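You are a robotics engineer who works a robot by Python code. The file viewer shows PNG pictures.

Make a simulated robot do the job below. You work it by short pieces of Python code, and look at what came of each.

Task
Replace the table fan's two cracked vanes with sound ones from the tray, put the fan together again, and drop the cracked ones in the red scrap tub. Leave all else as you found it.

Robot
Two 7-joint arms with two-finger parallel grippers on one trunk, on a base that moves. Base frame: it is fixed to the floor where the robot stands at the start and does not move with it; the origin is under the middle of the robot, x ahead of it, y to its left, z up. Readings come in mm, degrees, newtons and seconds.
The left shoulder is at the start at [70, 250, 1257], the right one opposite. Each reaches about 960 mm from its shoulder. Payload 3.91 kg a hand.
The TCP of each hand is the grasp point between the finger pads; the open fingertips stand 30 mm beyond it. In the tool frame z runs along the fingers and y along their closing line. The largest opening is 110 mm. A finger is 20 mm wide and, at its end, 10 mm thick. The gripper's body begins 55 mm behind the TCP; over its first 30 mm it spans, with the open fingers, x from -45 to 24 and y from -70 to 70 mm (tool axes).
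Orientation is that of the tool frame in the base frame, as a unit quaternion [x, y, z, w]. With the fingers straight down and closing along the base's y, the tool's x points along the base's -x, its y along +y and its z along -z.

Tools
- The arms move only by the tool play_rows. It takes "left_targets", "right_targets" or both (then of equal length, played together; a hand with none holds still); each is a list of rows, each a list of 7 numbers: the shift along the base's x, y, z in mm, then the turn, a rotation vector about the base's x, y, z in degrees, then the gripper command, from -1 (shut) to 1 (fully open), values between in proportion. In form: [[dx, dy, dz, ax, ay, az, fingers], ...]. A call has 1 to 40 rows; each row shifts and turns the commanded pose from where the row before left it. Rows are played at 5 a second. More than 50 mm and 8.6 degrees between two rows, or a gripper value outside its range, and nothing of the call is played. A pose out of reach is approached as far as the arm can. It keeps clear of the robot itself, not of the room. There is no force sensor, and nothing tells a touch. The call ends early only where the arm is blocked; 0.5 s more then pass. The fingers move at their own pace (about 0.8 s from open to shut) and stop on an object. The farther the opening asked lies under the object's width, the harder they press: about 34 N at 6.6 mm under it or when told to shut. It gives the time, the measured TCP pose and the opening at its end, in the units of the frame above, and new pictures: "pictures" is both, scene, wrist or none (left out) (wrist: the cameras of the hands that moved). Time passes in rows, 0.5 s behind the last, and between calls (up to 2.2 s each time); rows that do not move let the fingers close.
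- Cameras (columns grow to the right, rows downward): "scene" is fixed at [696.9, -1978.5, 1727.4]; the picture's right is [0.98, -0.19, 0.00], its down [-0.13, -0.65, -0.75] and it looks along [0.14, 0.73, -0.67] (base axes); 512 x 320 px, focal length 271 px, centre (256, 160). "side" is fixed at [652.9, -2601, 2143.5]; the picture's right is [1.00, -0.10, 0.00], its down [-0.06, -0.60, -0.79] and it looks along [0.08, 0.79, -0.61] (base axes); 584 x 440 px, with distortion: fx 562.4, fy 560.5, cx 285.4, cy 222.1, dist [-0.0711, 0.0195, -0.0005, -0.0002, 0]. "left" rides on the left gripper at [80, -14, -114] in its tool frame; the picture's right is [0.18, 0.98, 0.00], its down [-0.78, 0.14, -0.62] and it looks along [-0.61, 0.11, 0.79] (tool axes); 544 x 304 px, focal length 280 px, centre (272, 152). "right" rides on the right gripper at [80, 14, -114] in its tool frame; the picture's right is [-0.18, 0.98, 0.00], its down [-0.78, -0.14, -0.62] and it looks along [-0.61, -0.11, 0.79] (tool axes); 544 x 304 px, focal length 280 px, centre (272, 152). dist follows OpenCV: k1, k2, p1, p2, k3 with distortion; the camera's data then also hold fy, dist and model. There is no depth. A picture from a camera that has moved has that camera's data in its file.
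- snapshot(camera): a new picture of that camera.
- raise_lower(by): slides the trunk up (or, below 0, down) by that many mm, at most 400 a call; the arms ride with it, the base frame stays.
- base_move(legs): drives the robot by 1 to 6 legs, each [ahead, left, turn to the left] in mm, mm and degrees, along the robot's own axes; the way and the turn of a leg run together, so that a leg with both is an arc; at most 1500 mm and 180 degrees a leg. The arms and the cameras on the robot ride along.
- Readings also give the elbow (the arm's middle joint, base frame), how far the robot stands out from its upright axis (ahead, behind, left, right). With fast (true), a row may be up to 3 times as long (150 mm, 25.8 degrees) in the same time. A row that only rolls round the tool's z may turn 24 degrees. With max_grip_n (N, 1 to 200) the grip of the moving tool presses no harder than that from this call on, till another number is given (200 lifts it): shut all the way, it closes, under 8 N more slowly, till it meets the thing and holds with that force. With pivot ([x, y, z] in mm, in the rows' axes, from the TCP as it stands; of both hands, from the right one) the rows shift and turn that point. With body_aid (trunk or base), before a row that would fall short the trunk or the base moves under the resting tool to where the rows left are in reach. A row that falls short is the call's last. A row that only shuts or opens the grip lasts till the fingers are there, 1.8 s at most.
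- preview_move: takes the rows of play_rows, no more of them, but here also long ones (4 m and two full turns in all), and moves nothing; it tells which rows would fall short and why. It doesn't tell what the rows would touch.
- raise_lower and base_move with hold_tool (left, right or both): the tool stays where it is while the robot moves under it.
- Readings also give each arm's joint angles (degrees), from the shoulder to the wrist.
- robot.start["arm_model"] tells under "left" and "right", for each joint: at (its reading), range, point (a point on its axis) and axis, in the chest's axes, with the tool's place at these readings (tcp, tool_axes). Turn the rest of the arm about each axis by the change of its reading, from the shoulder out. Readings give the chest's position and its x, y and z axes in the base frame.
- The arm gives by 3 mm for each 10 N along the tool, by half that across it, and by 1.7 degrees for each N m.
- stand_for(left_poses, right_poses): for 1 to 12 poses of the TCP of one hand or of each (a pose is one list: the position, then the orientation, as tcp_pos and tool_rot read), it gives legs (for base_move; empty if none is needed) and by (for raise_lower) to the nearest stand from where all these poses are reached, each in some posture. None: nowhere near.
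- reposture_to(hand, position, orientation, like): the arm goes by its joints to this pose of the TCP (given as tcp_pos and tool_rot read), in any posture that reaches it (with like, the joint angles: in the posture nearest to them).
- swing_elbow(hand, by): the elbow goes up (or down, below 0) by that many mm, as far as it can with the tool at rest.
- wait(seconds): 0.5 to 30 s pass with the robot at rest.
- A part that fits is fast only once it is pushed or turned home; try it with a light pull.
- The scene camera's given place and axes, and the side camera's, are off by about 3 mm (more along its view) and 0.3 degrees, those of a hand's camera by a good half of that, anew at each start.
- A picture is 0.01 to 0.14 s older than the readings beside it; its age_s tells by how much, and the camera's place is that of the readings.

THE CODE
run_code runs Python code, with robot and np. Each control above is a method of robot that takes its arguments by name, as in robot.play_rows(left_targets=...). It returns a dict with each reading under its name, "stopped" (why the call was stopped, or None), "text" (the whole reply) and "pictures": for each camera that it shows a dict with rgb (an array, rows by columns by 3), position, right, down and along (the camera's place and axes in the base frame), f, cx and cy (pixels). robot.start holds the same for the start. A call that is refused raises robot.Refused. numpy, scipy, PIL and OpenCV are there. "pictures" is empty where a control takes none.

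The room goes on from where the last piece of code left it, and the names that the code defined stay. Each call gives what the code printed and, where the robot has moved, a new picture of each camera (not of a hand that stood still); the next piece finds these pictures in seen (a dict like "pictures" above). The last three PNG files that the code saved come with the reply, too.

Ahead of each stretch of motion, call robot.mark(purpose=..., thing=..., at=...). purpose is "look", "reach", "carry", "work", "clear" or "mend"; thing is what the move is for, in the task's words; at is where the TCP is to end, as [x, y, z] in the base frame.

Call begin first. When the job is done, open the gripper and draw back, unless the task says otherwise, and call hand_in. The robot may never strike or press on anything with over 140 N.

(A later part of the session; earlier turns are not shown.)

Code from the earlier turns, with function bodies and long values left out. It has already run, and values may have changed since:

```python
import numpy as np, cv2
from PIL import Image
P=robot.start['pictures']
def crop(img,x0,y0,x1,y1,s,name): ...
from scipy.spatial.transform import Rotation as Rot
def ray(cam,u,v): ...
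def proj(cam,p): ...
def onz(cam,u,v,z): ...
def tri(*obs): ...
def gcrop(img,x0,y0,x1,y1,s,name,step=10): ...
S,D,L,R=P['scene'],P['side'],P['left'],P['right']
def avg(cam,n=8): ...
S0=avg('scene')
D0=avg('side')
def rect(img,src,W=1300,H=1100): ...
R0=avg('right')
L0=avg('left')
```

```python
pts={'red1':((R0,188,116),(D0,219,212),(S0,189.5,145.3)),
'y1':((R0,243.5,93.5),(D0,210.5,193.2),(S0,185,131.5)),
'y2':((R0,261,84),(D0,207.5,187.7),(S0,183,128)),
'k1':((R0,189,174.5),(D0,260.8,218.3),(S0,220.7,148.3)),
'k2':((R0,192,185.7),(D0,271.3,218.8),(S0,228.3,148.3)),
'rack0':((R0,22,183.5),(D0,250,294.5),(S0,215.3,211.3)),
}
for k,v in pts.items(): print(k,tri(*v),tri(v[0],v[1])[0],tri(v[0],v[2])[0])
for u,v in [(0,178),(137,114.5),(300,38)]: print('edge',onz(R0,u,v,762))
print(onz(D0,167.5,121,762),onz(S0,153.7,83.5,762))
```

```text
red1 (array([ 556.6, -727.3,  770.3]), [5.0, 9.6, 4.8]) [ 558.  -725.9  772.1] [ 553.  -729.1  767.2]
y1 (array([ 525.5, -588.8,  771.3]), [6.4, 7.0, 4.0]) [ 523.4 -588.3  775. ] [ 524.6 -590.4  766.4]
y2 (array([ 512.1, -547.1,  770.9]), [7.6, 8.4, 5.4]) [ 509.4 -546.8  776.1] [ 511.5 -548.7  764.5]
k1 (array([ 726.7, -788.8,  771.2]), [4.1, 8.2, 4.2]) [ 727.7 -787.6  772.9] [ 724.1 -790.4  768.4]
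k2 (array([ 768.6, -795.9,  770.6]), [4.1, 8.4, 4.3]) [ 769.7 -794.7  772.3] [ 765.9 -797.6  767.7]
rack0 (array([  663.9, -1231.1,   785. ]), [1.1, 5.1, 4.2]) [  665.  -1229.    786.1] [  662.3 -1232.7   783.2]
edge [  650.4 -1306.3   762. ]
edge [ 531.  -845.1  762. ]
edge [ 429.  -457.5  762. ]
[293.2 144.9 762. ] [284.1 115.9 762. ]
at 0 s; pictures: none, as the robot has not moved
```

```python
from scipy.optimize import least_squares
AM=robot.start['arm_model']
TH=np.radians(14.6); NA=np.array([np.cos(TH),np.sin(TH),0]); NB=np.array([-np.sin(TH),np.cos(TH),0]); Z=np.array([0,0,1.])
def W(a,b,z): return a*NA+b*NB+z*Z
def AB(p): p=np.array(p,float); return np.array([p@NA,p@NB,p[2]])
def fk(hand,q):
    m=AM[hand]; Rm=np.eye(3); t=np.zeros(3); pts=[]
    for i in range(7):
        ax=np.array(m['axis'][i]);ax=ax/np.linalg.norm(ax);p=np.array(m['point'][i])
        pts.append(Rm@p+t)
        Ri=Rot.from_rotvec(ax*np.radians(q[i]-m['at'][i])).as_matrix()
        t=t+Rm@(p-Ri@p); Rm=Rm@Ri
    return Rm@np.array(m['tcp'])+t, Rm@np.array(m['tool_axes']).T, pts
def tool(yaw,tilt=0):
    # yaw: direction (deg, base frame) in which the camera looks; tilt: fingers lean toward that direction
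    R0_=np.diag([-1.,1,-1])
    return Rot.from_euler('z',yaw,degrees=True).as_matrix()@Rot.from_euler('y',-tilt,degrees=True).as_matrix()@R0_
def ik(hand,p,Rt,stand,q0=None,margin=3):
    x,y,h,zc=stand; Rc=Rot.from_euler('z',h,degrees=True).as_matrix(); c=np.array([x,y,zc])+Rc@np.array([5,0,0])
    pl=Rc.T@(p-c); Rl=Rc.T@Rt
    rg=np.array(AM[hand]['range']); lo=rg[:,0]+margin; hi=rg[:,1]-margin
    def f(q):
        a,b,_=fk(hand,q); return np.r_[a-pl,200*Rot.from_matrix(b@Rl.T).as_rotvec()]
    best=None
    for s in ([q0] if q0 is not None else [])+[AM[hand]['at']]:
        r=least_squares(f,np.clip(s,lo+.1,hi-.1),bounds=(lo,hi),max_nfev=60)
        if best is None or r.cost<best.cost: best=r
        if best.cost<0.5: break
    return best.x,np.sqrt(2*best.cost)
for h in ['left','right']:
    _,_,p=fk(h,AM[h]['at']); print(np.linalg.norm(p[3]-p[1]),np.linalg.norm(p[5]-p[3]))
FAN=np.array([617,-308,0.])
print(AB(FAN))
for n,c,u,v,z in [('h1',S0,309,306.3,790),('h2',S0,319.3,300.7,790),('h3',S0,332,293.7,790),('h4',S0,352,292.8,790),('h5',S0,342,308.8,790),('h6',S0,328.8,316.3,790),('rack0',S0,215.3,211.3,785),('rack2',S0,225.3,234,785),('rack3',S0,230.7,246.8,785),('rack4',S0,237.3,260.5,785),('tub1',S0,293,186,800),('tub2',S0,322,175.7,800),('tub3',S0,305.5,205,800),('n1',S0,267.5,248.3,780),('n3',S0,335.5,270.5,780)]:
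    print(n,AB(onz(c,u,v,z)))
for n,u,v,z in [('armchair sheet BL',251.5,141.5,768),('armchair BR',290,191,768),('fan sheet BL',304.5,212,775),('speaker',249,137,768)]:
    print(n,AB(onz(S0,u,v,z)))
print('powerhub sheet',[AB(tri((S0,*a),(D0,*b))[0]) for a,b in [((230,15),(284,34)),((257,33),(320,64)),((234,80),(285,126)),((211,58),(255,90))]])
```

```text
400.54582759030205 370.5346812378026
400.577058753993 370.5117137149647
[ 519.4 -453.6    0. ]
h1 [  476.2 -1858.1   790. ]
h2 [  516.4 -1858.2   790. ]
h3 [  567.8 -1858.    790. ]
h4 [  630.1 -1884.5   790. ]
h5 [  567.8 -1910.    790. ]
h6 [  516.  -1909.8   790. ]
rack0 [  328.4 -1361.7   785. ]
rack2 [  327.5 -1485.8   785. ]
rack3 [  326.3 -1547.8   785. ]
rack4 [  327.7 -1610.4   785. ]
tub1 [  699.2 -1390.    800. ]
tub2 [  860.7 -1392.2   800. ]
tub3 [  689.9 -1509.1   800. ]
n1 [  452.5 -1611.7   780. ]
n3 [  633.4 -1795.3   780. ]
armchair sheet BL [ 682.8 -964.9  768. ]
armchair BR [  687.8 -1387.1   768. ]
fan sheet BL [  678.5 -1524.    775. ]
speaker [ 687.5 -919.6  768. ]
powerhub sheet [array([ 912.4, -121.2, 1220. ]), array([ 960.2, -459.7, 1185.6]), array([ 782.4, -480.7,  916.1]), array([ 749.4, -116.8,  945.7])]
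at 0 s; pictures: none, as the robot has not moved
```

```python
HB=14.6
fa,fb=519.4,-453.6
rp=[(W(fa+92,fb+92,975),45),(W(fa-92,fb+92,975),135),(W(fa-92,fb-92,975),45),(W(fa+92,fb-92,975),-45),(W(fa+92,fb+92,1060),45),(W(fa,fb,1130),45),(W(fa,fb,950),60),
    (W(328,-1361,830),0),(W(328,-1610,830),0),(W(345,-1672,815),0),(W(770,-1440,900),0),(W(500,-1130,850),20)]
lp=[(W(fa,fb,1030),0),(W(fa,fb,1130),0),(W(fa-80,fb+30,930),0)]
def wristd(hand,p,stand):
    x,y,h,zc=stand; Rc=Rot.from_euler('z',h,degrees=True).as_matrix()
    sh=np.array([x,y,zc])+Rc@np.array([71,250 if hand=='left' else -250,0])
    v=Rc.T@(p+190*Z-sh); return np.linalg.norm(v),v
for b in [-850,-900,-950,-1000]:
  for h in [30,45,60]:
    c=W(-30,b,0); st=(c[0],c[1],HB+h,1220)
    print(b,h,'R',[int(wristd('right',p,st)[0]) for p,_ in rp],'L',[int(wristd('left',p,st)[0]) for p,_ in lp])
    print('     err',[int(ik('right',p,tool(HB+y),st)[1]) for p,y in rp])
```

```text
-850 30 R [811, 724, 558, 667, 809, 689, 686, 422, 636, 701, 748, 400] L [629, 637, 569]
     err [302, 303, 157, 155, 278, 186, 231, 0, 0, 0, 49, 0]
-850 45 R [743, 659, 491, 600, 742, 622, 619, 452, 677, 742, 748, 384] L [696, 704, 636]
     err [176, 188, 57, 41, 152, 71, 117, 0, 0, 4, 16, 0]
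-850 60 R [677, 591, 424, 538, 676, 556, 553, 501, 732, 797, 770, 395] L [759, 766, 700]
     err [60, 76, 6, 6, 35, 1, 8, 0, 0, 22, 13, 0]
-900 30 R [852, 770, 602, 704, 851, 731, 729, 384, 590, 656, 722, 390] L [643, 650, 586]
     err [344, 345, 196, 194, 320, 226, 272, 0, 0, 0, 44, 8]
-900 45 R [785, 705, 536, 637, 784, 665, 662, 411, 630, 696, 718, 367] L [710, 717, 653]
     err [216, 227, 90, 76, 192, 108, 154, 0, 0, 0, 5, 0]
-900 60 R [718, 638, 468, 573, 717, 598, 595, 457, 684, 750, 737, 370] L [775, 781, 719]
     err [96, 110, 0, 1, 71, 0, 41, 0, 0, 0, 4, 0]
-950 30 R [895, 817, 647, 743, 894, 774, 772, 349, 546, 611, 699, 387] L [659, 667, 607]
     err [386, 388, 235, 233, 363, 268, 313, 0, 0, 0, 42, 24]
-950 45 R [828, 753, 581, 675, 826, 708, 706, 371, 584, 650, 690, 356] L [727, 734, 674]
     err [256, 266, 126, 113, 232, 147, 192, 0, 0, 0, 3, 0]
-950 60 R [761, 685, 513, 611, 759, 641, 639, 414, 637, 703, 706, 351] L [793, 799, 740]
     err [133, 146, 20, 3, 109, 30, 76, 0, 0, 0, 0, 0]
-1000 30 R [938, 864, 692, 783, 937, 819, 816, 319, 503, 568, 678, 391] L [679, 687, 631]
     err [429, 431, 275, 274, 407, 310, 355, 0, 0, 0, 44, 2]
-1000 45 R [871, 800, 627, 715, 870, 752, 750, 334, 539, 604, 665, 352] L [747, 754, 698]
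     err [297, 307, 162, 150, 274, 186, 231, 0, 0, 0, 1, 0]
-1000 60 R [804, 733, 559, 650, 803, 685, 683, 373, 591, 656, 677, 337] L [814, 820, 764]
     err [171, 183, 52, 37, 147, 66, 112, 0, 0, 0, 0, 0]
at 0 s; pictures: none, as the robot has not moved
```

```python
QR=np.array([60,20,60,60,-70,-100,0.])
def seeds(hand):
    if hand=='left': return [np.array([70,10,-63,69,80,-100,0.]),np.array([40,30,-30,80,40,-70,0.])]
    return [np.array([70,10,63,69,-80,-100,0.]),np.array([70,10,-63,69,80,-100,0.]),np.array([40,30,0,80,0,-70,0.]),np.array([40,30,0,80,0,70,0.])]
for s in seeds('right'):
    a,b,p=fk('right',s); print(s,a,b[:,2],p[3])
def ikm(hand,p,Rt,st):
    best=None
    for s in seeds(hand):
        q,e=ik(hand,p,Rt,st,s)
        if best is None or e<best[1]: best=(q,e)
        if e<1: break
    return best
for b,h in [(-850,45),(-900,45),(-900,55),(-850,55)]:
    c=W(-30,b,0); st=(c[0],c[1],HB+h,1220)
    print(b,h)
    for p,y in rp:
        q,e=ikm('right',p,tool(HB+y),st); print('   ',AB(p),y,q,int(e))
```

```text
[  70.   10.   63.   69.  -80. -100.    0.] [ 527.2 -706.  -186.1] [-0.3 -0.3 -0.9] [ 436.8 -334.5 -122.8]
[  70.   10.  -63.   69.   80. -100.    0.] [ 646.5   13.  -230.7] [-0.2  0.2 -1. ] [ 442.7 -299.3 -124.8]
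[ 40.  30.   0.  80.   0. -70.   0.] [ 757.2 -583.  -174.9] [ 0.7 -0.5 -0.5] [ 304.8 -447.8 -250.2]
[40. 30.  0. 80.  0. 70.  0.] [ 607.9 -406.5   97.3] [-0.1  0.4  0.9] [ 304.8 -447.8 -250.2]
-850 45
    [ 611.4 -361.6  975. ] 45 [ 78.6   5.6 -67.4  36.9  66.3 -93.4  28.4] 0
    [ 427.4 -361.6  975. ] 135 [  61.6    0.2  -49.3   68.9   46.1 -111.3  -40.7] 0
    [ 427.4 -545.6  975. ] 45 [  57.    27.5  -57.1  106.9   65.3 -112.    66.1] 0
    [ 611.4 -545.6  975. ] -45 [  57.3   29.6  -44.7   83.7   57.  -111.   126.5] 0
    [ 611.4 -361.6 1060. ] 45 [  84.4    5.6  -64.9   37.8   67.1 -100.3   28.9] 0
    [ 519.4 -453.6 1130. ] 45 [  91.9   24.   -78.3   78.6   89.5 -102.6   54.8] 0
    [ 519.4 -453.6  950. ] 60 [  67.2   21.8  -65.8   79.1   66.3 -100.1   35.6] 0
    [  328. -1361.   830.] 0 [ -36.7    0.2   93.7  113.6   39.6 -111.2  -33.1] 0
    [  328. -1610.   830.] 0 [ -18.8   41.8  143.5   62.3  -19.1 -103.5  -88.8] 0
    [  345. -1672.   815.] 0 [-39.8  43.4 136.8  35.6   2.8 -91.6 -76.9] 0
    [  770. -1440.   900.] 0 [  3.9  64.9  70.1  32.   14.  -96.1 -35. ] 0
    [  500. -1130.   850.] 20 [  46.8   -0.3  100.5  125.8  -48.6 -106.8  -98.3] 0
-900 45
    [ 611.4 -361.6  975. ] 45 [ 84.9 -10.  -76.5   6.   75.3 -84.7  15.9] 9
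    [ 427.4 -361.6  975. ] 135 [  60.   -14.3  -29.8   53.9   20.6 -111.9  -54.8] 0
    [ 427.4 -545.6  975. ] 45 [  67.3   24.9  -68.7   98.1   71.  -103.3   67.2] 0
    [ 611.4 -545.6  975. ] -45 [  58.9   21.1  -41.8   74.6   49.9 -111.7  122.8] 0
    [ 611.4 -361.6 1060. ] 45 [ 91.4 -10.  -78.7   5.9  79.2 -90.9  15.9] 8
    [ 519.4 -453.6 1130. ] 45 [  85.6   14.1  -65.6   66.8   76.6 -109.6   49.6] 0
    [ 519.4 -453.6  950. ] 60 [ 71.8  15.4 -70.4  67.8  68.4 -96.3  33.2] 0
    [  328. -1361.   830.] 0 [ -37.7   -3.7   88.5  121.1   40.6 -110.7  -26.4] 0
    [  328. -1610.   830.] 0 [  -5.2   42.3  143.7   75.6  -30.5 -105.7  -97.1] 0
    [  345. -1672.   815.] 0 [-20.3  43.4 143.9  56.1 -19.  -99.5 -86.6] 0
    [  770. -1440.   900.] 0 [  23.2   54.2   79.5   47.3  -15.1 -103.3  -42.2] 0
    [  500. -1130.   850.] 20 [  53.2   -7.2  101.1  128.7  -52.1 -101.1  -96.4] 0
-900 55
    [ 611.4 -361.6  975. ] 45 [  71.1  -14.4   38.9   38.7  -41.8 -100.7   -0.9] 0
    [ 427.4 -361.6  975. ] 135 [ 80.8  16.5 -82.9  68.2  80.4 -90.9 -28.9] 0
    [ 427.4 -545.6  975. ] 45 [ 73.5  41.  -77.6 107.   78.8 -94.9  74.1] 0
    [ 611.4 -545.6  975. ] -45 [  53.4   36.5  -38.5   85.1   56.8 -111.6  128.8] 0
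    [ 611.4 -361.6 1060. ] 45 [  78.    10.2  -41.2   39.1   44.8 -107.    26.5] 0
    [ 519.4 -453.6 1130. ] 45 [  89.1   31.7  -73.7   79.    86.4 -105.3   56.8] 0
    [ 519.4 -453.6  950. ] 60 [ 66.   29.6 -62.9  79.4  66.9 -99.8  37.9] 0
    [  328. -1361.   830.] 0 [ -34.9   -8.4  103.6  116.    38.8 -112.   -35. ] 0
    [  328. -1610.   830.] 0 [ -31.    28.1  143.2   66.    -1.1 -106.8  -80.3] 0
    [  345. -1672.   815.] 0 [-44.2  32.9 142.6  41.9   6.3 -94.5 -76.7] 0
    [  770. -1440.   900.] 0 [  47.   103.7 -121.6   42.7  161.   -58.5  -32.1] 0
    [  500. -1130.   850.] 20 [  40.8    3.1  105.5  128.8  -43.8 -111.6  -94.7] 0
-850 55
    [ 611.4 -361.6  975. ] 45 [ 72.9  24.  -61.9  56.2  65.4 -97.8  36.6] 0
    [ 427.4 -361.6  975. ] 135 [  70.9   21.7  -68.7   80.6   70.2 -100.3  -26.2] 0
    [ 427.4 -545.6  975. ] 45 [-60.8 143.8  43.2 115.3 102.  -55.5  75.5] 0
    [ 611.4 -545.6  975. ] -45 [-56.3 142.8  26.1  93.3 121.6 -51.3 129.4] 0
    [ 611.4 -361.6 1060. ] 45 [  73.4  -20.    44.9   56.4  -53.  -111.3  -12.9] 0
    [ 519.4 -453.6 1130. ] 45 [-61.1 144.   60.9  89.  113.8 -80.2  54.9] 0
    [ 519.4 -453.6  950. ] 60 [  63.2   36.6  -62.1   89.5   68.6 -100.3   40.8] 0
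    [  328. -1361.   830.] 0 [ -35.9   -4.   107.4  107.9   38.  -111.4  -40.5] 0
    [  328. -1610.   830.] 0 [-62.8  18.7  98.8  50.1  58.9 -86.4 -57.3] 0
    [  345. -1672.   815.] 0 [ 109.3  135.3  140.     6.  -153.2  -69.7  -81.3] 7
    [  770. -1440.   900.] 0 [ 107.6  107.3 -135.2   21.5  114.7  -75.2  -32. ] 0
    [  500. -1130.   850.] 20 [-63.   22.   60.7 125.   59.4 -90.6   8.4] 0
at 0 s; pictures: none, as the robot has not moved
```

```python
def draw(cam,polys,name,box=None,s=3,pts=None):
    img=cam['rgb']; x0,y0,x1,y1=box or (0,0,img.shape[1],img.shape[0])
    c=cv2.resize(np.ascontiguousarray(img[y0:y1,x0:x1]),None,fx=s,fy=s,interpolation=cv2.INTER_CUBIC)
    cols=[(255,0,0),(0,255,0),(255,255,0),(255,0,255),(0,255,255),(255,128,0)]
    for i,p in enumerate(polys):
        uv=(np.atleast_2d(proj(cam,p))-[x0,y0]+0.5)*s-0.5
        if len(uv)==1: cv2.drawMarker(c,tuple(int(round(t)) for t in uv[0]),cols[i%6],cv2.MARKER_CROSS,12,1)
        else: cv2.polylines(c,[np.int32(np.round(uv*16))],False,cols[i%6],1,cv2.LINE_AA,4)
    Image.fromarray(c).save(name)
def circ(c,r,n=48): t=np.linspace(0,2*np.pi,n+1); return np.array(c,float)+np.stack([r*np.cos(t),r*np.sin(t),0*t],1)
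polys=[circ([0,0,0],290),circ([0,0,190],290),[W(299,b,0) for b in np.linspace(0,-2000,20)],[W(299,b,768) for b in np.linspace(0,-2000,20)]]
draw(D0,polys,'a.png',(40,100,340,440),3)
draw(S0,polys,'b.png',(80,70,280,320),4)
```

```text
at 0 s; pictures: a.png, b.png
```

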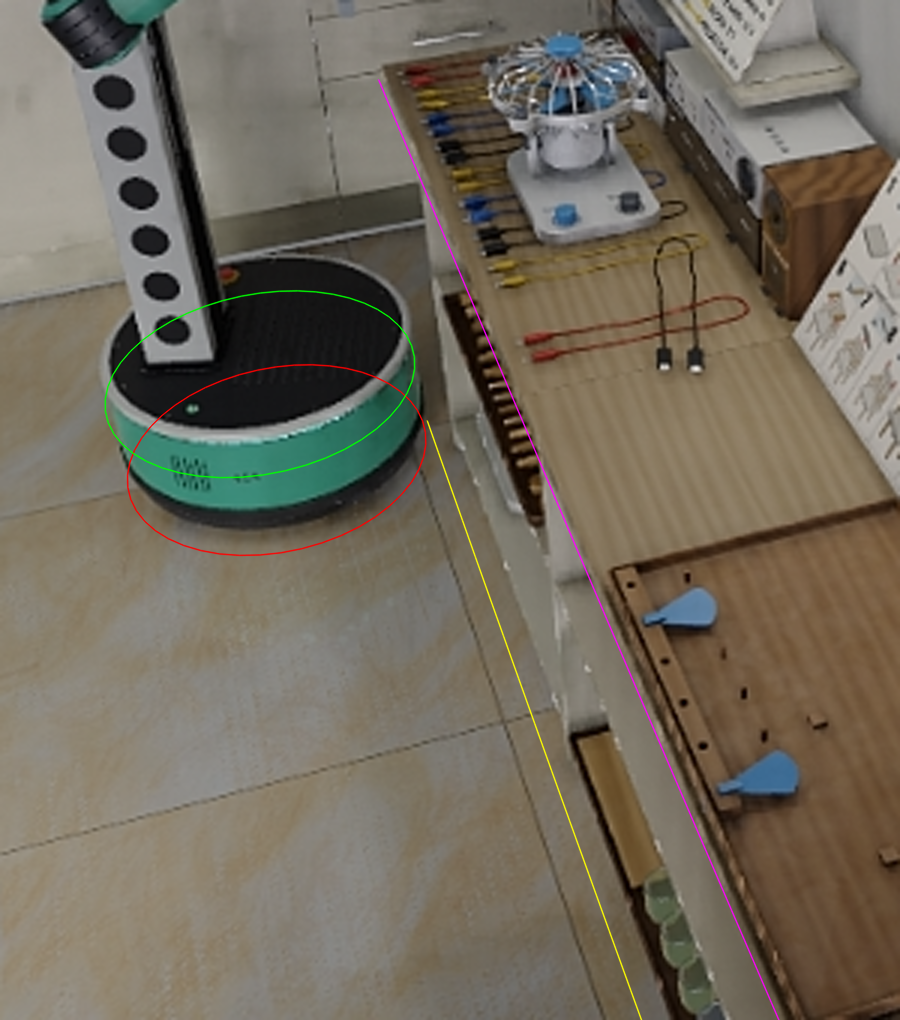

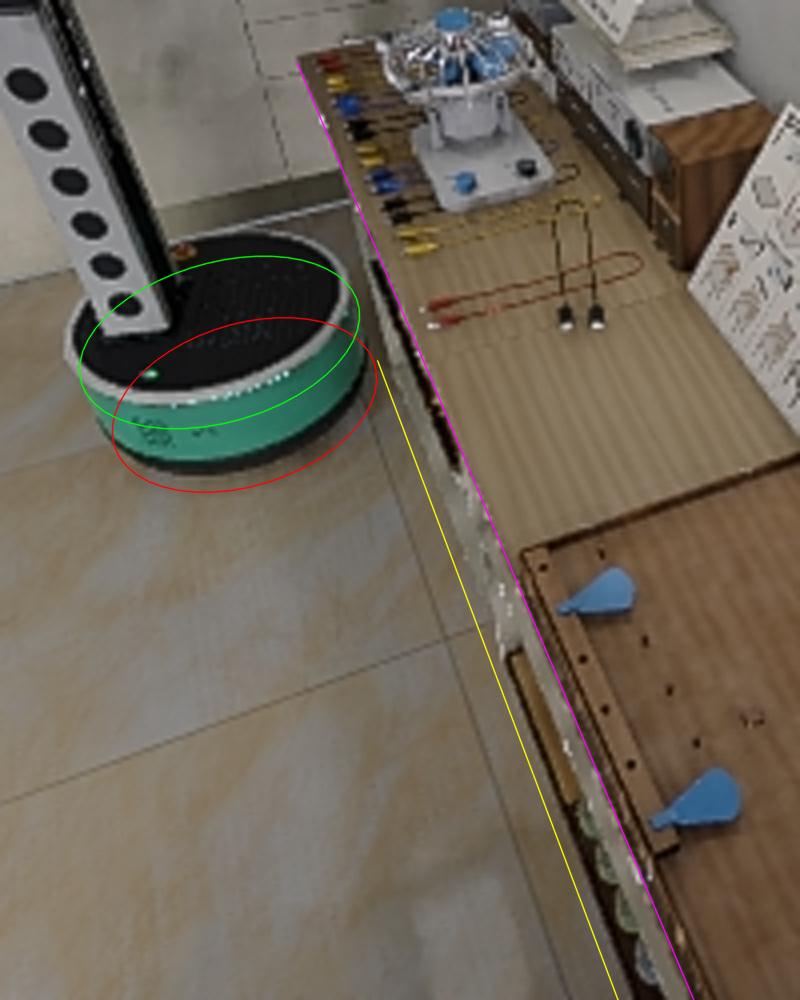

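```python
from scipy.spatial.transform import Slerp
ST=dict(robot.start)
def pose(hand,st=None):
    st=st or ST
    return np.array(st[hand+'_tcp_pos'],float),Rot.from_quat(st[hand+'_tool_rot']).as_matrix()
def rows_from(p0,R0_,wps,g=1):
    rows=[]
    for p,Rm in wps:
        rows.append([*(p-p0),*np.degrees(Rot.from_matrix(Rm@R0_.T).as_rotvec()),g]); p0,R0_=p,Rm
    return [[float(x) for x in r] for r in rows]
def virt(st,wps):
    x,y,h,zc=st; Rc=Rot.from_euler('z',-h,degrees=True).as_matrix()
    return [(Rc@(p-np.array([x,y,zc-1257])),Rc@Rm) for p,Rm in wps]
def T(y,t=0): return tool(HB+y,t)
c=W(-15,-850,0); st=(c[0],c[1],HB+45,1200)
seq=[(W(fa-92,fb-92,1060),T(45)),(W(fa-92,fb-92,975),T(45)),(W(fa-92,fb-92,1030),T(45)),(W(420,-1000,950),T(0)),(W(328,-1361,870),T(-45)),(W(328,-1361,830),T(-45)),(W(345,-1672,815),T(0)),(W(420,-1000,1050),T(0)),(W(fa+92,fb+92,1060),T(45)),(W(fa+92,fb+92,975),T(45))]
r=robot.preview_move(right_targets=rows_from(*pose('right'),virt(st,seq)))
print(r['text'])
```

```text
right hand would fall short: row 1, 2, 3, 4, 5, 6, 7, 8, 9, 10 (row 1: the arm would meet the other arm; short by 79.0 mm and 0.0 degrees; another posture of the arm reaches the last pose; with body_aid the robot looks for a place from which the rows are in reach)
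at 0 s; pictures: scene, side
```

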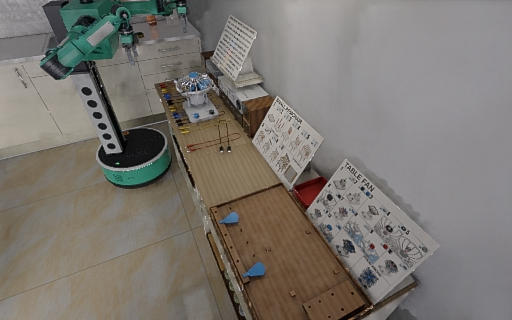

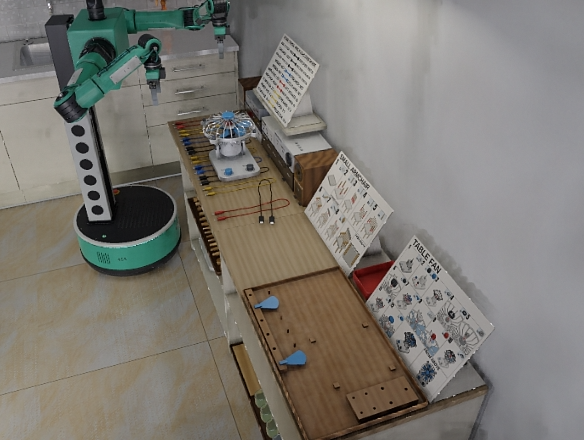

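```python
def prev(st,seq,lw=None):
    rr=rows_from(*pose('right'),virt(st,seq))
    pl,Rl=pose('left')
    lr=[[-250.,500,0,0,0,0,1]]+[[0.,0,0,0,0,0,1]]*(len(rr)-1)
    return robot.preview_move(right_targets=rr,left_targets=lr)['text']
for b,h,zc in [(-850,45,1200),(-850,40,1200),(-830,40,1200),(-830,35,1200),(-870,50,1200),(-850,45,1257)]:
    c=W(-15,b,0); st=(c[0],c[1],HB+h,zc)
    print(b,h,zc,prev(st,seq))
```

```text
-850 45 1200 right hand would fall short: row 1, 2, 3, 4, 5, 6, 7, 8, 9, 10 (row 1: joint 1, 2 at its end (1 is at the shoulder); short by 21.0 mm and 0.0 degrees; another posture of the arm reaches the last pose; with body_aid the robot looks for a place from which the rows are in reach)
-850 40 1200 right hand would fall short: row 1, 2, 3, 4, 5, 6, 7, 8, 9, 10 (row 1: joint 1, 2 at its end (1 is at the shoulder); short by 65.0 mm and 0.0 degrees; another posture of the arm reaches the last pose; with body_aid the robot looks for a place from which the rows are in reach)
-830 40 1200 right hand would fall short: row 1, 2, 3, 4, 5, 6, 7, 8, 9, 10 (row 1: joint 1, 2 at its end (1 is at the shoulder); short by 47.0 mm and 0.0 degrees; another posture of the arm reaches the last pose; with body_aid the robot looks for a place from which the rows are in reach)
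-830 35 1200 right hand would fall short: row 1, 2, 3, 4, 5, 6, 7, 8, 9 (row 1: joint 1, 2 at its end (1 is at the shoulder); short by 91.0 mm and 2.0 degrees; the last pose is in reach with the trunk moved by 50.0 mm; with body_aid the robot looks for a place from which the rows are in reach)
-870 50 1200 right hand would fall short: row 2, 3, 4, 5, 6, 7, 8, 9, 10 (row 2: joint 1, 2 at its end (1 is at the shoulder); short by 51.0 mm and 0.0 degrees; another posture of the arm reaches the last pose; with body_aid the robot looks for a place from which the rows are in reach)
-850 45 1257 right hand would fall short: row 1, 2, 3, 4, 5, 6, 7, 8, 9, 10 (row 1: joint 1, 2 at its end (1 is at the shoulder); short by 36.0 mm and 0.0 degrees; another posture of the arm reaches the last pose; with body_aid the robot looks for a place from which the rows are in reach)
at 0 s; pictures: scene, side
```

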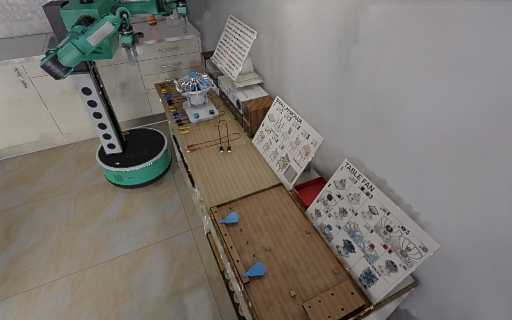

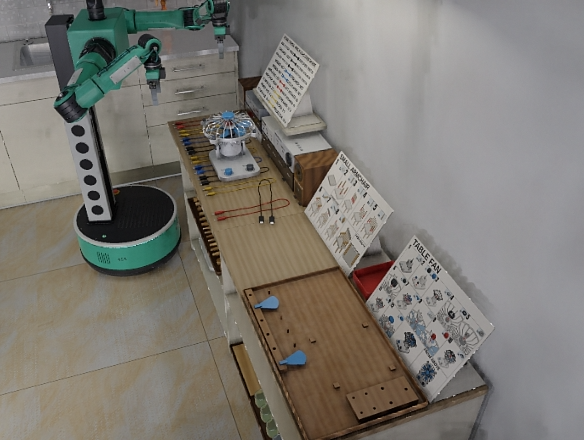

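```python
Mi=np.diag([1.,-1,1])
def prevm(st,seq):
    w=[(Mi@p,Mi@Rm@Mi) for p,Rm in virt(st,seq)]
    return robot.preview_move(left_targets=rows_from(*pose('left'),w))['text']
def trip(pin,y,hole,yh):
    return [(W(pin[0],pin[1],1030),T(y)),(W(pin[0],pin[1],975),T(y)),(W(pin[0],pin[1],1050),T(y)),(W(480,-1000,1000),T((y+yh)/2)),(W(hole[0],hole[1],880),T(yh)),(W(hole[0],hole[1],825),T(yh)),(W(hole[0],hole[1],880),T(yh)),(W(480,-1000,1000),T((y+yh)/2)),(W(pin[0],pin[1],1050),T(y))]
for b,h,zc in [(-850,45,1200),(-830,40,1200),(-810,30,1200),(-850,45,1257)]:
    c=W(-15,b,0); st=(c[0],c[1],HB+h,zc)
    print(b,h,zc)
    for pin,y,hole,yh in [((fa+92,fb+92),45,(328,-1361),0),((fa-92,fb-92),45,(328,-1610),0),((fa,fb),45,(345,-1672),0)]:
        print('  ',prevm(st,trip(pin,y,hole,yh))[:200])
```

```text
-850 45 1200
   left hand would fall short: row 4, 5, 6, 7, 8, 9 (row 4: joint 4 at its end (1 is at the shoulder); short by 36.0 mm and 1.0 degrees; another posture of the arm reaches the last pose; with body_aid th
   left hand would fall short: row 4, 5, 6, 7, 8, 9 (row 4: joint 4 at its end (1 is at the shoulder); short by 137.0 mm and 6.0 degrees; another posture of the arm reaches the last pose; with body_aid t
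   left hand would fall short: row 4, 5, 8, 9 (row 4: joint 4 at its end (1 is at the shoulder); short by 57.0 mm and 3.0 degrees; another posture of the arm reaches the last pose; with body_aid the robo
-830 40 1200
   left hand would fall short: row 5, 8, 9 (row 5: joint 4 at its end (1 is at the shoulder); short by 387.0 mm and 21.0 degrees; another posture of the arm reaches the last pose; with body_aid the robot
   left hand would fall short: row 4, 9 (row 4: joint 4 at its end (1 is at the shoulder); short by 68.0 mm and 3.0 degrees; another posture of the arm reaches the last pose; with body_aid the robot look
   left hand would fall short: row 9 (row 9: joint 1, 2 at its end (1 is at the shoulder); short by 122.0 mm and 5.0 degrees; another posture of the arm reaches the last pose; with body_aid the robot loo
-810 30 1200
   every row is in reach
   every row is in reach
   every row is in reach
-850 45 1257
   left hand would fall short: row 5, 8, 9 (row 5: joint 4 at its end (1 is at the shoulder); short by 398.0 mm and 22.0 degrees; another posture of the arm reaches the last pose; with body_aid the robot
   left hand would fall short: row 4, 5, 9 (row 4: joint 4 at its end (1 is at the shoulder); short by 124.0 mm and 6.0 degrees; another posture of the arm reaches the last pose; with body_aid the robot 
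   every row is in reach
at 0 s; pictures: scene, side
```

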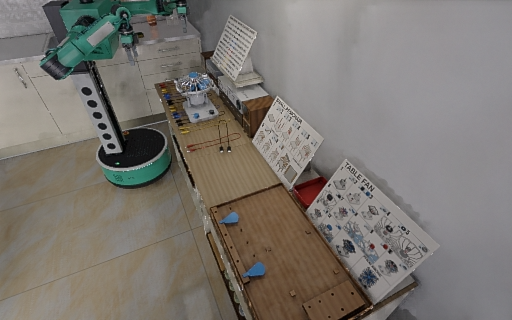

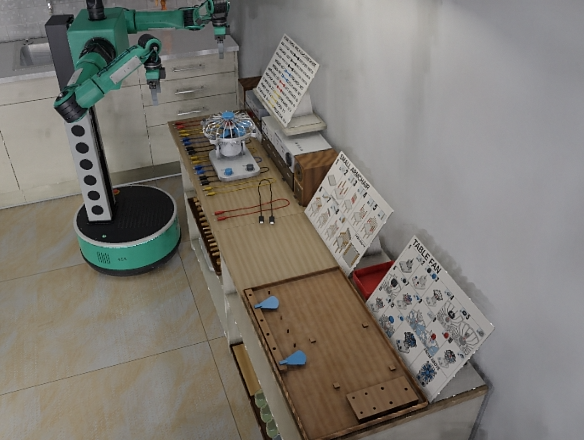

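```python
def trip(pin,y,hole,yh,zh=825):
    return [(W(pin[0],pin[1],1030),T(y)),(W(pin[0],pin[1],975),T(y)),(W(pin[0],pin[1],1060),T(y)),(W(580,-750,1040),T((3*y+yh)/4)),(W(570,-1150,960),T((y+3*yh)/4)),(W(hole[0],hole[1],880),T(yh)),(W(hole[0],hole[1],zh),T(yh)),(W(hole[0],hole[1],880),T(yh)),(W(570,-1150,960),T((y+3*yh)/4)),(W(580,-750,1040),T((3*y+yh)/4)),(W(pin[0],pin[1],1060),T(y))]
for b,h,zc in [(-780,30,1180),(-795,33,1180),(-760,25,1180),(-810,38,1180),(-780,30,1230)]:
    c=W(-10,b,0); st=(c[0],c[1],HB+h,zc)
    print(b,h,zc,[int(wristd('right',p,st)[0]) for p,_ in rp],[int(wristd('left',p,st)[0]) for p,_ in lp])
    for pin,y,hole,yh in [((fa+92,fb+92),45,(328,-1361),0),((fa-92,fb-92),45,(328,-1610),0),((fa,fb),45,(345,-1672),0),((fa,fb),0,(760,-1440),0)]:
        print('  ',prevm(st,trip(pin,y,hole,yh))[:150])
```

```text
-780 30 1180 [740, 649, 485, 601, 743, 628, 613, 456, 685, 751, 767, 390] [598, 613, 526]
   every row is in reach
   every row is in reach
   every row is in reach
   every row is in reach
-795 33 1180 [739, 651, 485, 598, 742, 627, 612, 449, 678, 744, 757, 381] [614, 628, 543]
   every row is in reach
   every row is in reach
   every row is in reach
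   every row is in reach
-760 25 1180 [746, 652, 490, 610, 750, 633, 619, 466, 693, 759, 783, 406] [574, 589, 500]
   every row is in reach
   every row is in reach
   every row is in reach
   left hand would fall short: row 6, 7, 8 (row 6: the arm is stretched; short by 7.0 mm and 0.0 degrees; another posture of the arm reaches the last pos
-810 38 1180 [729, 643, 475, 586, 732, 617, 602, 447, 678, 744, 748, 370] [639, 653, 569]
   left hand would fall short: row 11 (row 11: joint 1, 2 at its end (1 is at the shoulder); short by 202.0 mm and 6.0 degrees; another posture of the ar
   every row is in reach
   every row is in reach
   every row is in reach
-780 30 1230 [743, 653, 489, 604, 740, 618, 618, 476, 698, 764, 775, 411] [597, 604, 534]
   every row is in reach
   every row is in reach
   every row is in reach
   left hand would fall short: row 7, 8 (row 7: joint 4 at its end (1 is at the shoulder); short by 47.0 mm and 0.0 degrees; another posture of the arm r
at 0 s; pictures: scene, side
```

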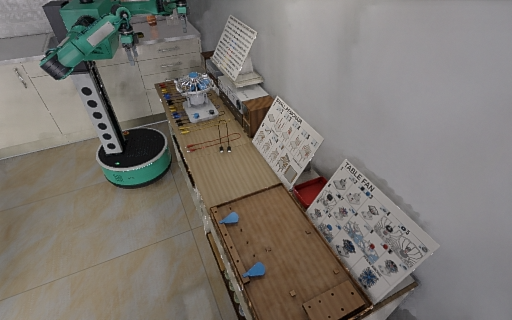

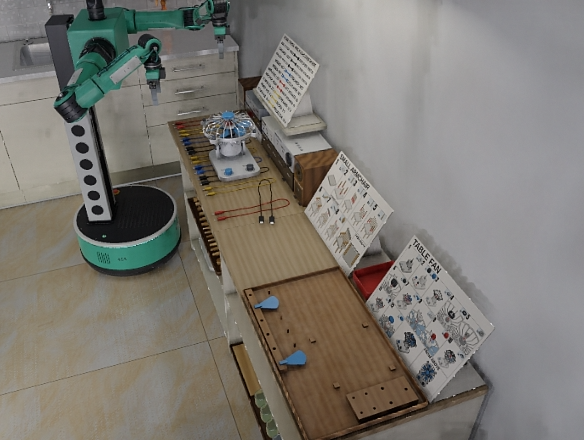

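```python
def upd(r):
    global ST
    for k,v in r.items():
        if k!='pictures': ST[k]=v
    return r
tgt=W(-10,-792,0)[:2]; th=np.radians(HB+32)
d=tgt-np.array([0,1.2])
c_,s_=np.cos(-th/2),np.sin(-th/2); v=np.array([[c_,-s_],[s_,c_]])@d/(np.sin(th/2)/(th/2))
print(v,np.degrees(th))
robot.mark(purpose='reach',thing='table fan (its guard pins)',at=[781,-863,1131])
r=upd(robot.base_move(legs=[[float(v[0]),float(v[1]),float(np.degrees(th))]]))
print(r['text'])
L1=avg('left',4);R1=avg('right',4)
```

```text
[-133.8 -804.5] 46.6
time: 5.0
left_tcp_pos: [675.0, -395.4, 1234.7]
left_tool_rot: [-0.397, 0.918, 0.001, -0.002]
left_grip_width: 109.8
left_joint angles: [90.9, -3.5, -63.0, 69.4, 80.7, -115.4, 71.1]
left_elbow: [355.7, -275.8, 1270.4]
right_tcp_pos: [783.6, -850.2, 1207.8]
right_tool_rot: [-0.396, 0.918, 0.001, -0.002]
right_grip_width: 110.0
right_joint angles: [-55.7, 82.4, 84.4, 125.2, 103.6, -115.4, 31.0]
right_elbow: [691.2, -1171.4, 1236.0]
trunk travel left (down, up): [-692.0, 248.0]
robot x, y, heading: [185.9, -758.0, 46.7]
stands out: [651.0, 290.0, 310.0, 723.0]
chest position: [192.5, -759.0, 1257.9]
chest axes: [[0.6851, 0.7285, -0.0031], [-0.7285, 0.6851, 0.0027], [0.0041, 0.0004, 1.0]]
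cut short: leg 1
at 5 s; pictures: scene, right, left, side
```

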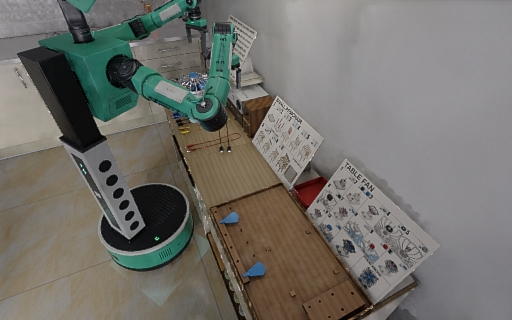

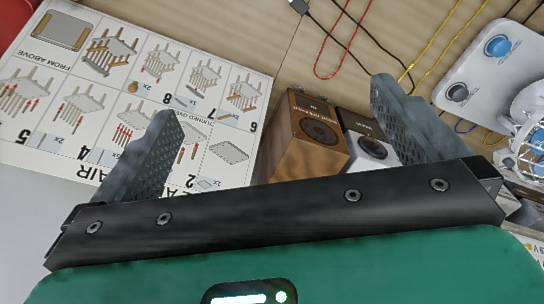

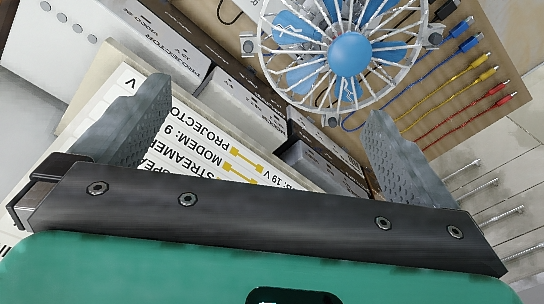

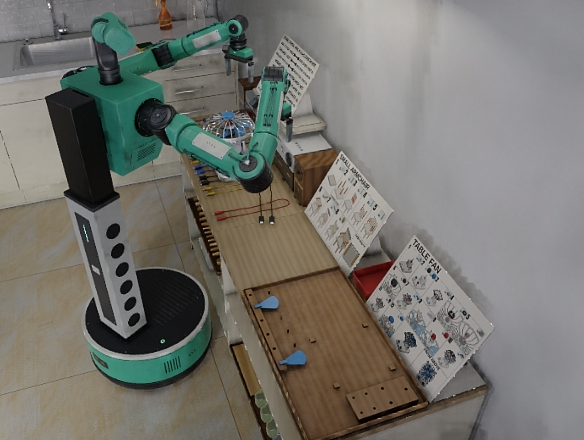

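```python
print(r['stopped'],{k:v for k,v in r.items() if k not in('pictures','text')}.keys(), r.get('cut short'))
D1=avg('side',4);S1=avg('scene',4)
a=np.hstack([D0['rgb'][150:440,60:330],D1['rgb'][150:440,60:330]])
Image.fromarray(cv2.resize(a,None,fx=2.5,fy=2.5,interpolation=cv2.INTER_CUBIC)).save('a.png')
gcrop(L1,230,0,460,140,5,'b.png')
gcrop(R1,0,0,290,200,4,'c.png',20)
```

```text
None dict_keys(['stopped', 'time', 'left_tcp_pos', 'left_tool_rot', 'left_grip_width', 'left_joint angles', 'left_elbow', 'right_tcp_pos', 'right_tool_rot', 'right_grip_width', 'right_joint angles', 'right_elbow', 'trunk travel left (down, up)', 'robot x, y, heading', 'stands out', 'chest position', 'chest axes', 'cut short']) leg 1
at 5 s; pictures: a.png, b.png, c.png
```

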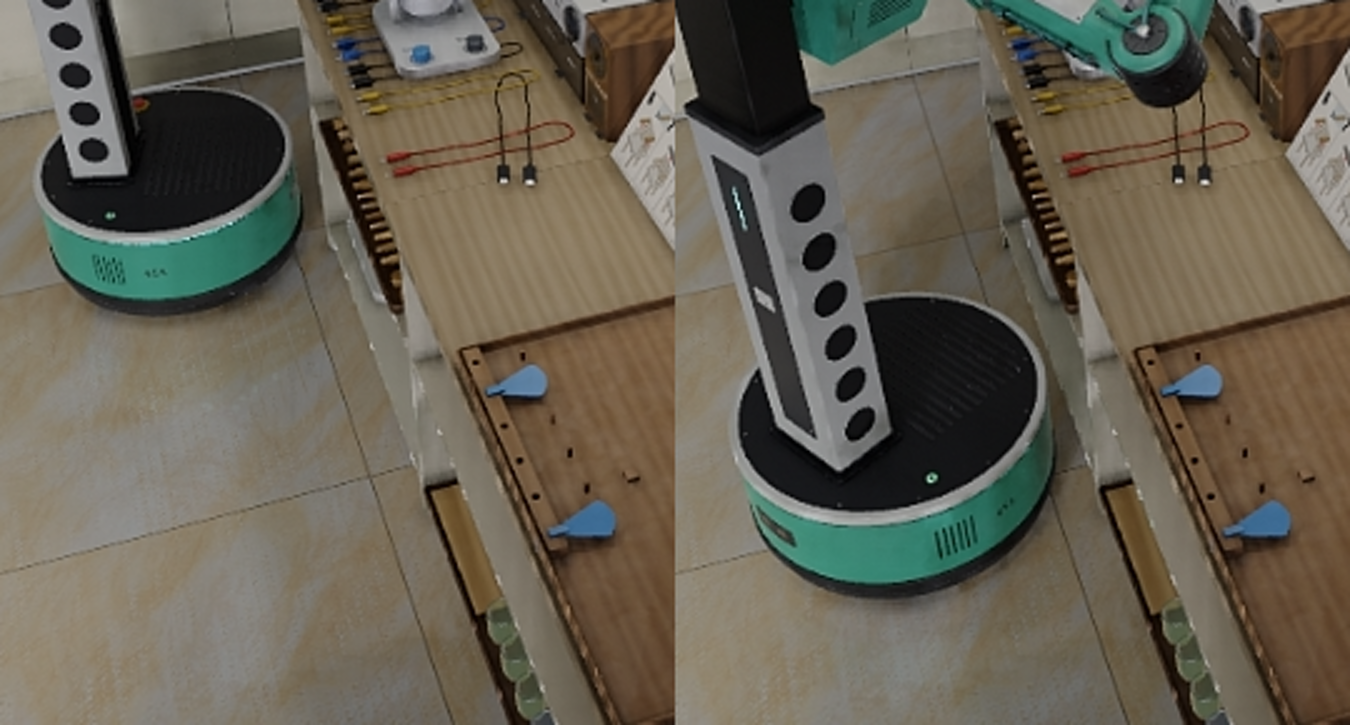

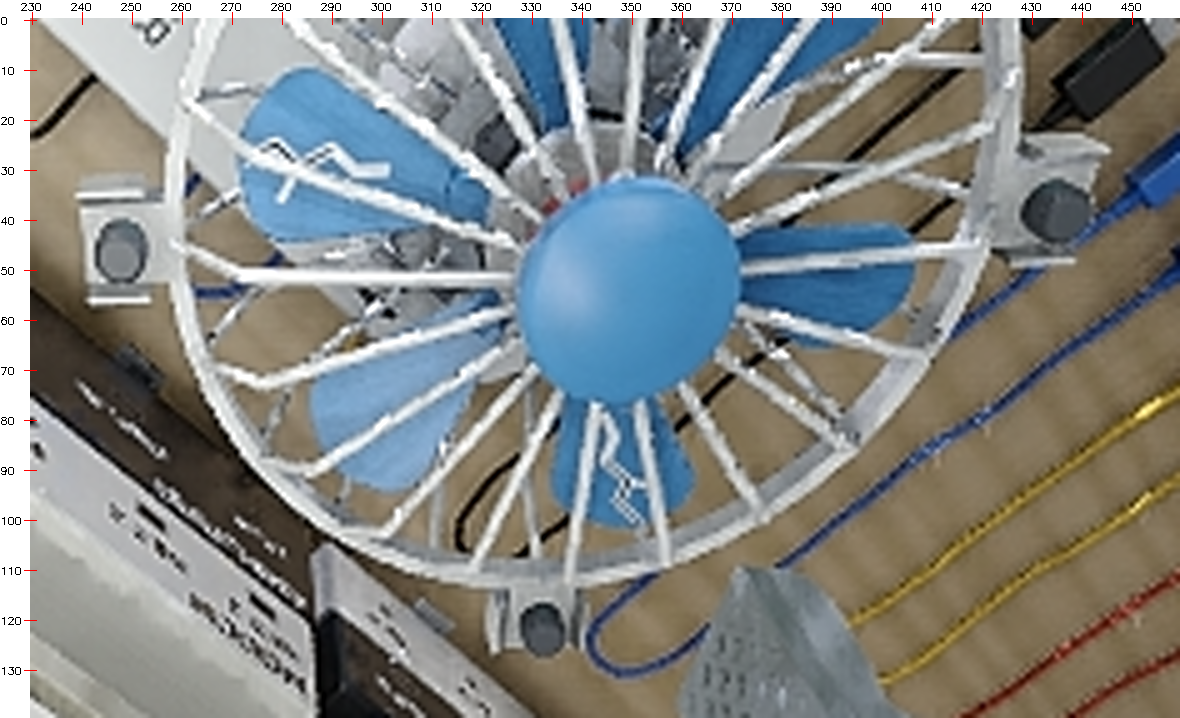

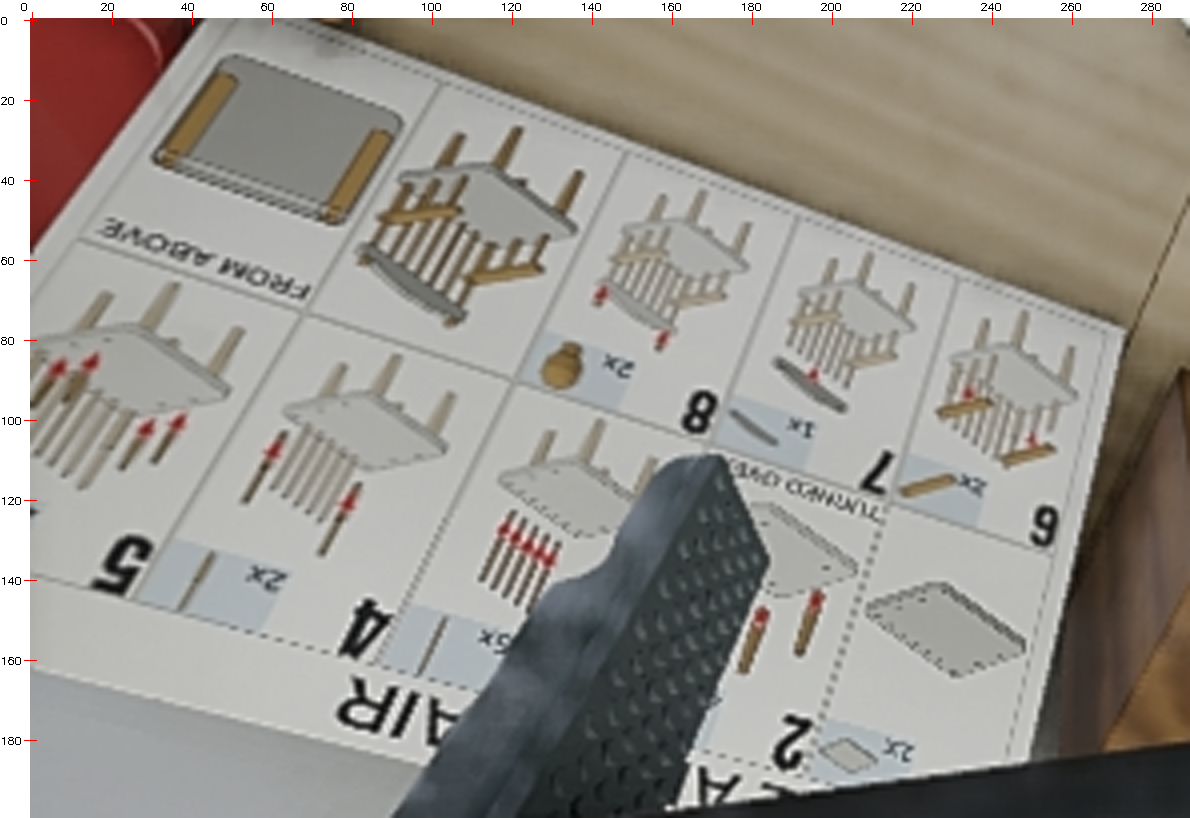

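```python
r=upd(robot.raise_lower(by=-75))
print(r['text'])
L2=avg('left',4);R2=avg('right',4)
gcrop(L2,220,0,500,140,4,'b.png')
```

```text
time: 6.6
left_tcp_pos: [674.4, -395.2, 1161.3]
left_tool_rot: [-0.397, 0.918, 0.0, -0.002]
left_grip_width: 109.8
left_joint angles: [90.7, -3.4, -63.1, 69.6, 80.6, -115.3, 71.1]
left_elbow: [356.0, -279.2, 1198.6]
right_tcp_pos: [784.0, -851.0, 1133.5]
right_tool_rot: [-0.397, 0.918, 0.001, -0.002]
right_grip_width: 110.0
right_joint angles: [-55.3, 82.3, 83.6, 125.3, 103.3, -115.3, 30.9]
right_elbow: [691.7, -1173.2, 1162.2]
trunk travel left (down, up): [-617.0, 323.0]
robot x, y, heading: [185.9, -757.9, 46.7]
stands out: [650.0, 290.0, 311.0, 722.0]
chest position: [190.5, -757.4, 1183.0]
chest axes: [[0.6851, 0.7285, -0.0029], [-0.7285, 0.6851, 0.002], [0.0035, 0.0007, 1.0]]
at 7 s; pictures: scene, right, left, side, b.png
```

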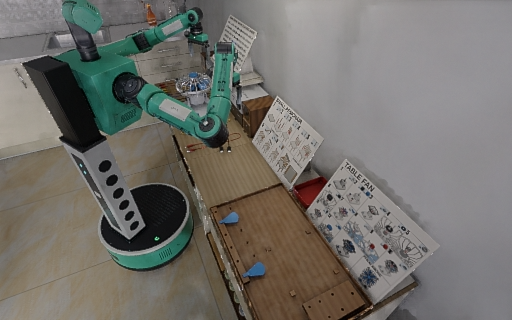

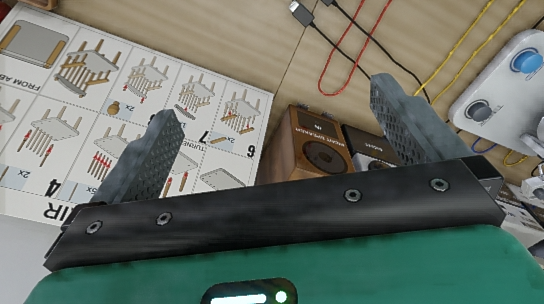

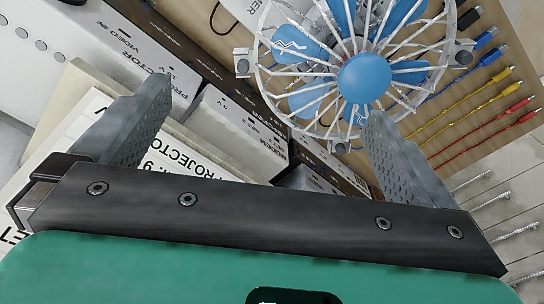

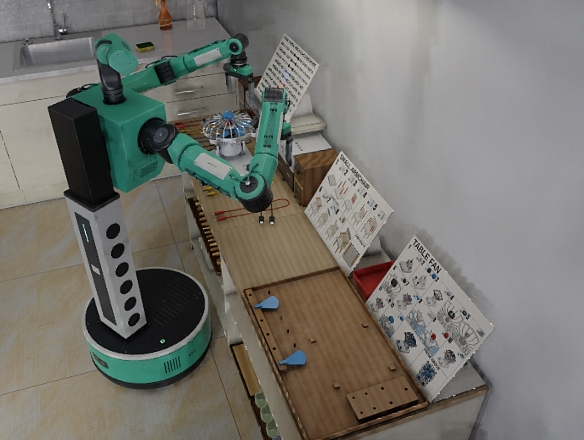

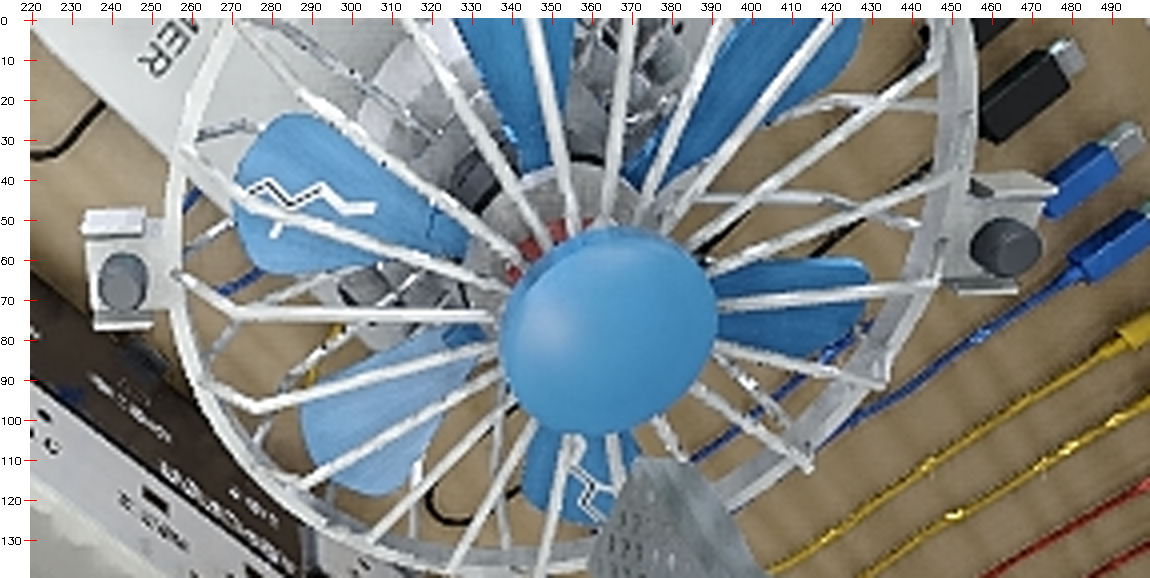

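```python
def multi(items,name,s=14,half=18,step=5,cols=3):
    tiles=[]
    for cam,u,v in items:
        img=cam['rgb']; x0=int(np.clip(u-half,0,img.shape[1]-2*half)); y0=int(np.clip(v-half,0,img.shape[0]-2*half))
        gcrop(img,x0,y0,x0+2*half,y0+2*half,s,'/tmp/t.png',step); tiles.append(np.array(Image.open('/tmp/t.png')))
    while len(tiles)%cols: tiles.append(np.zeros_like(tiles[0]))
    Image.fromarray(np.vstack([np.hstack(tiles[i:i+cols]) for i in range(0,len(tiles),cols)])).save(name)
multi([(L0,76,66),(L1,248,45),(L2,243,63),(R0,458,96),(L1,434,37),(L2,462,54)],'a.png',11)
multi([(L0,200,58),(L1,332,121),(L2,341,147),(R0,339,138),(R2,530,187),(R1,500,160)],'b.png',11)
```

```text
at 7 s; pictures: a.png, t.png, b.png
```

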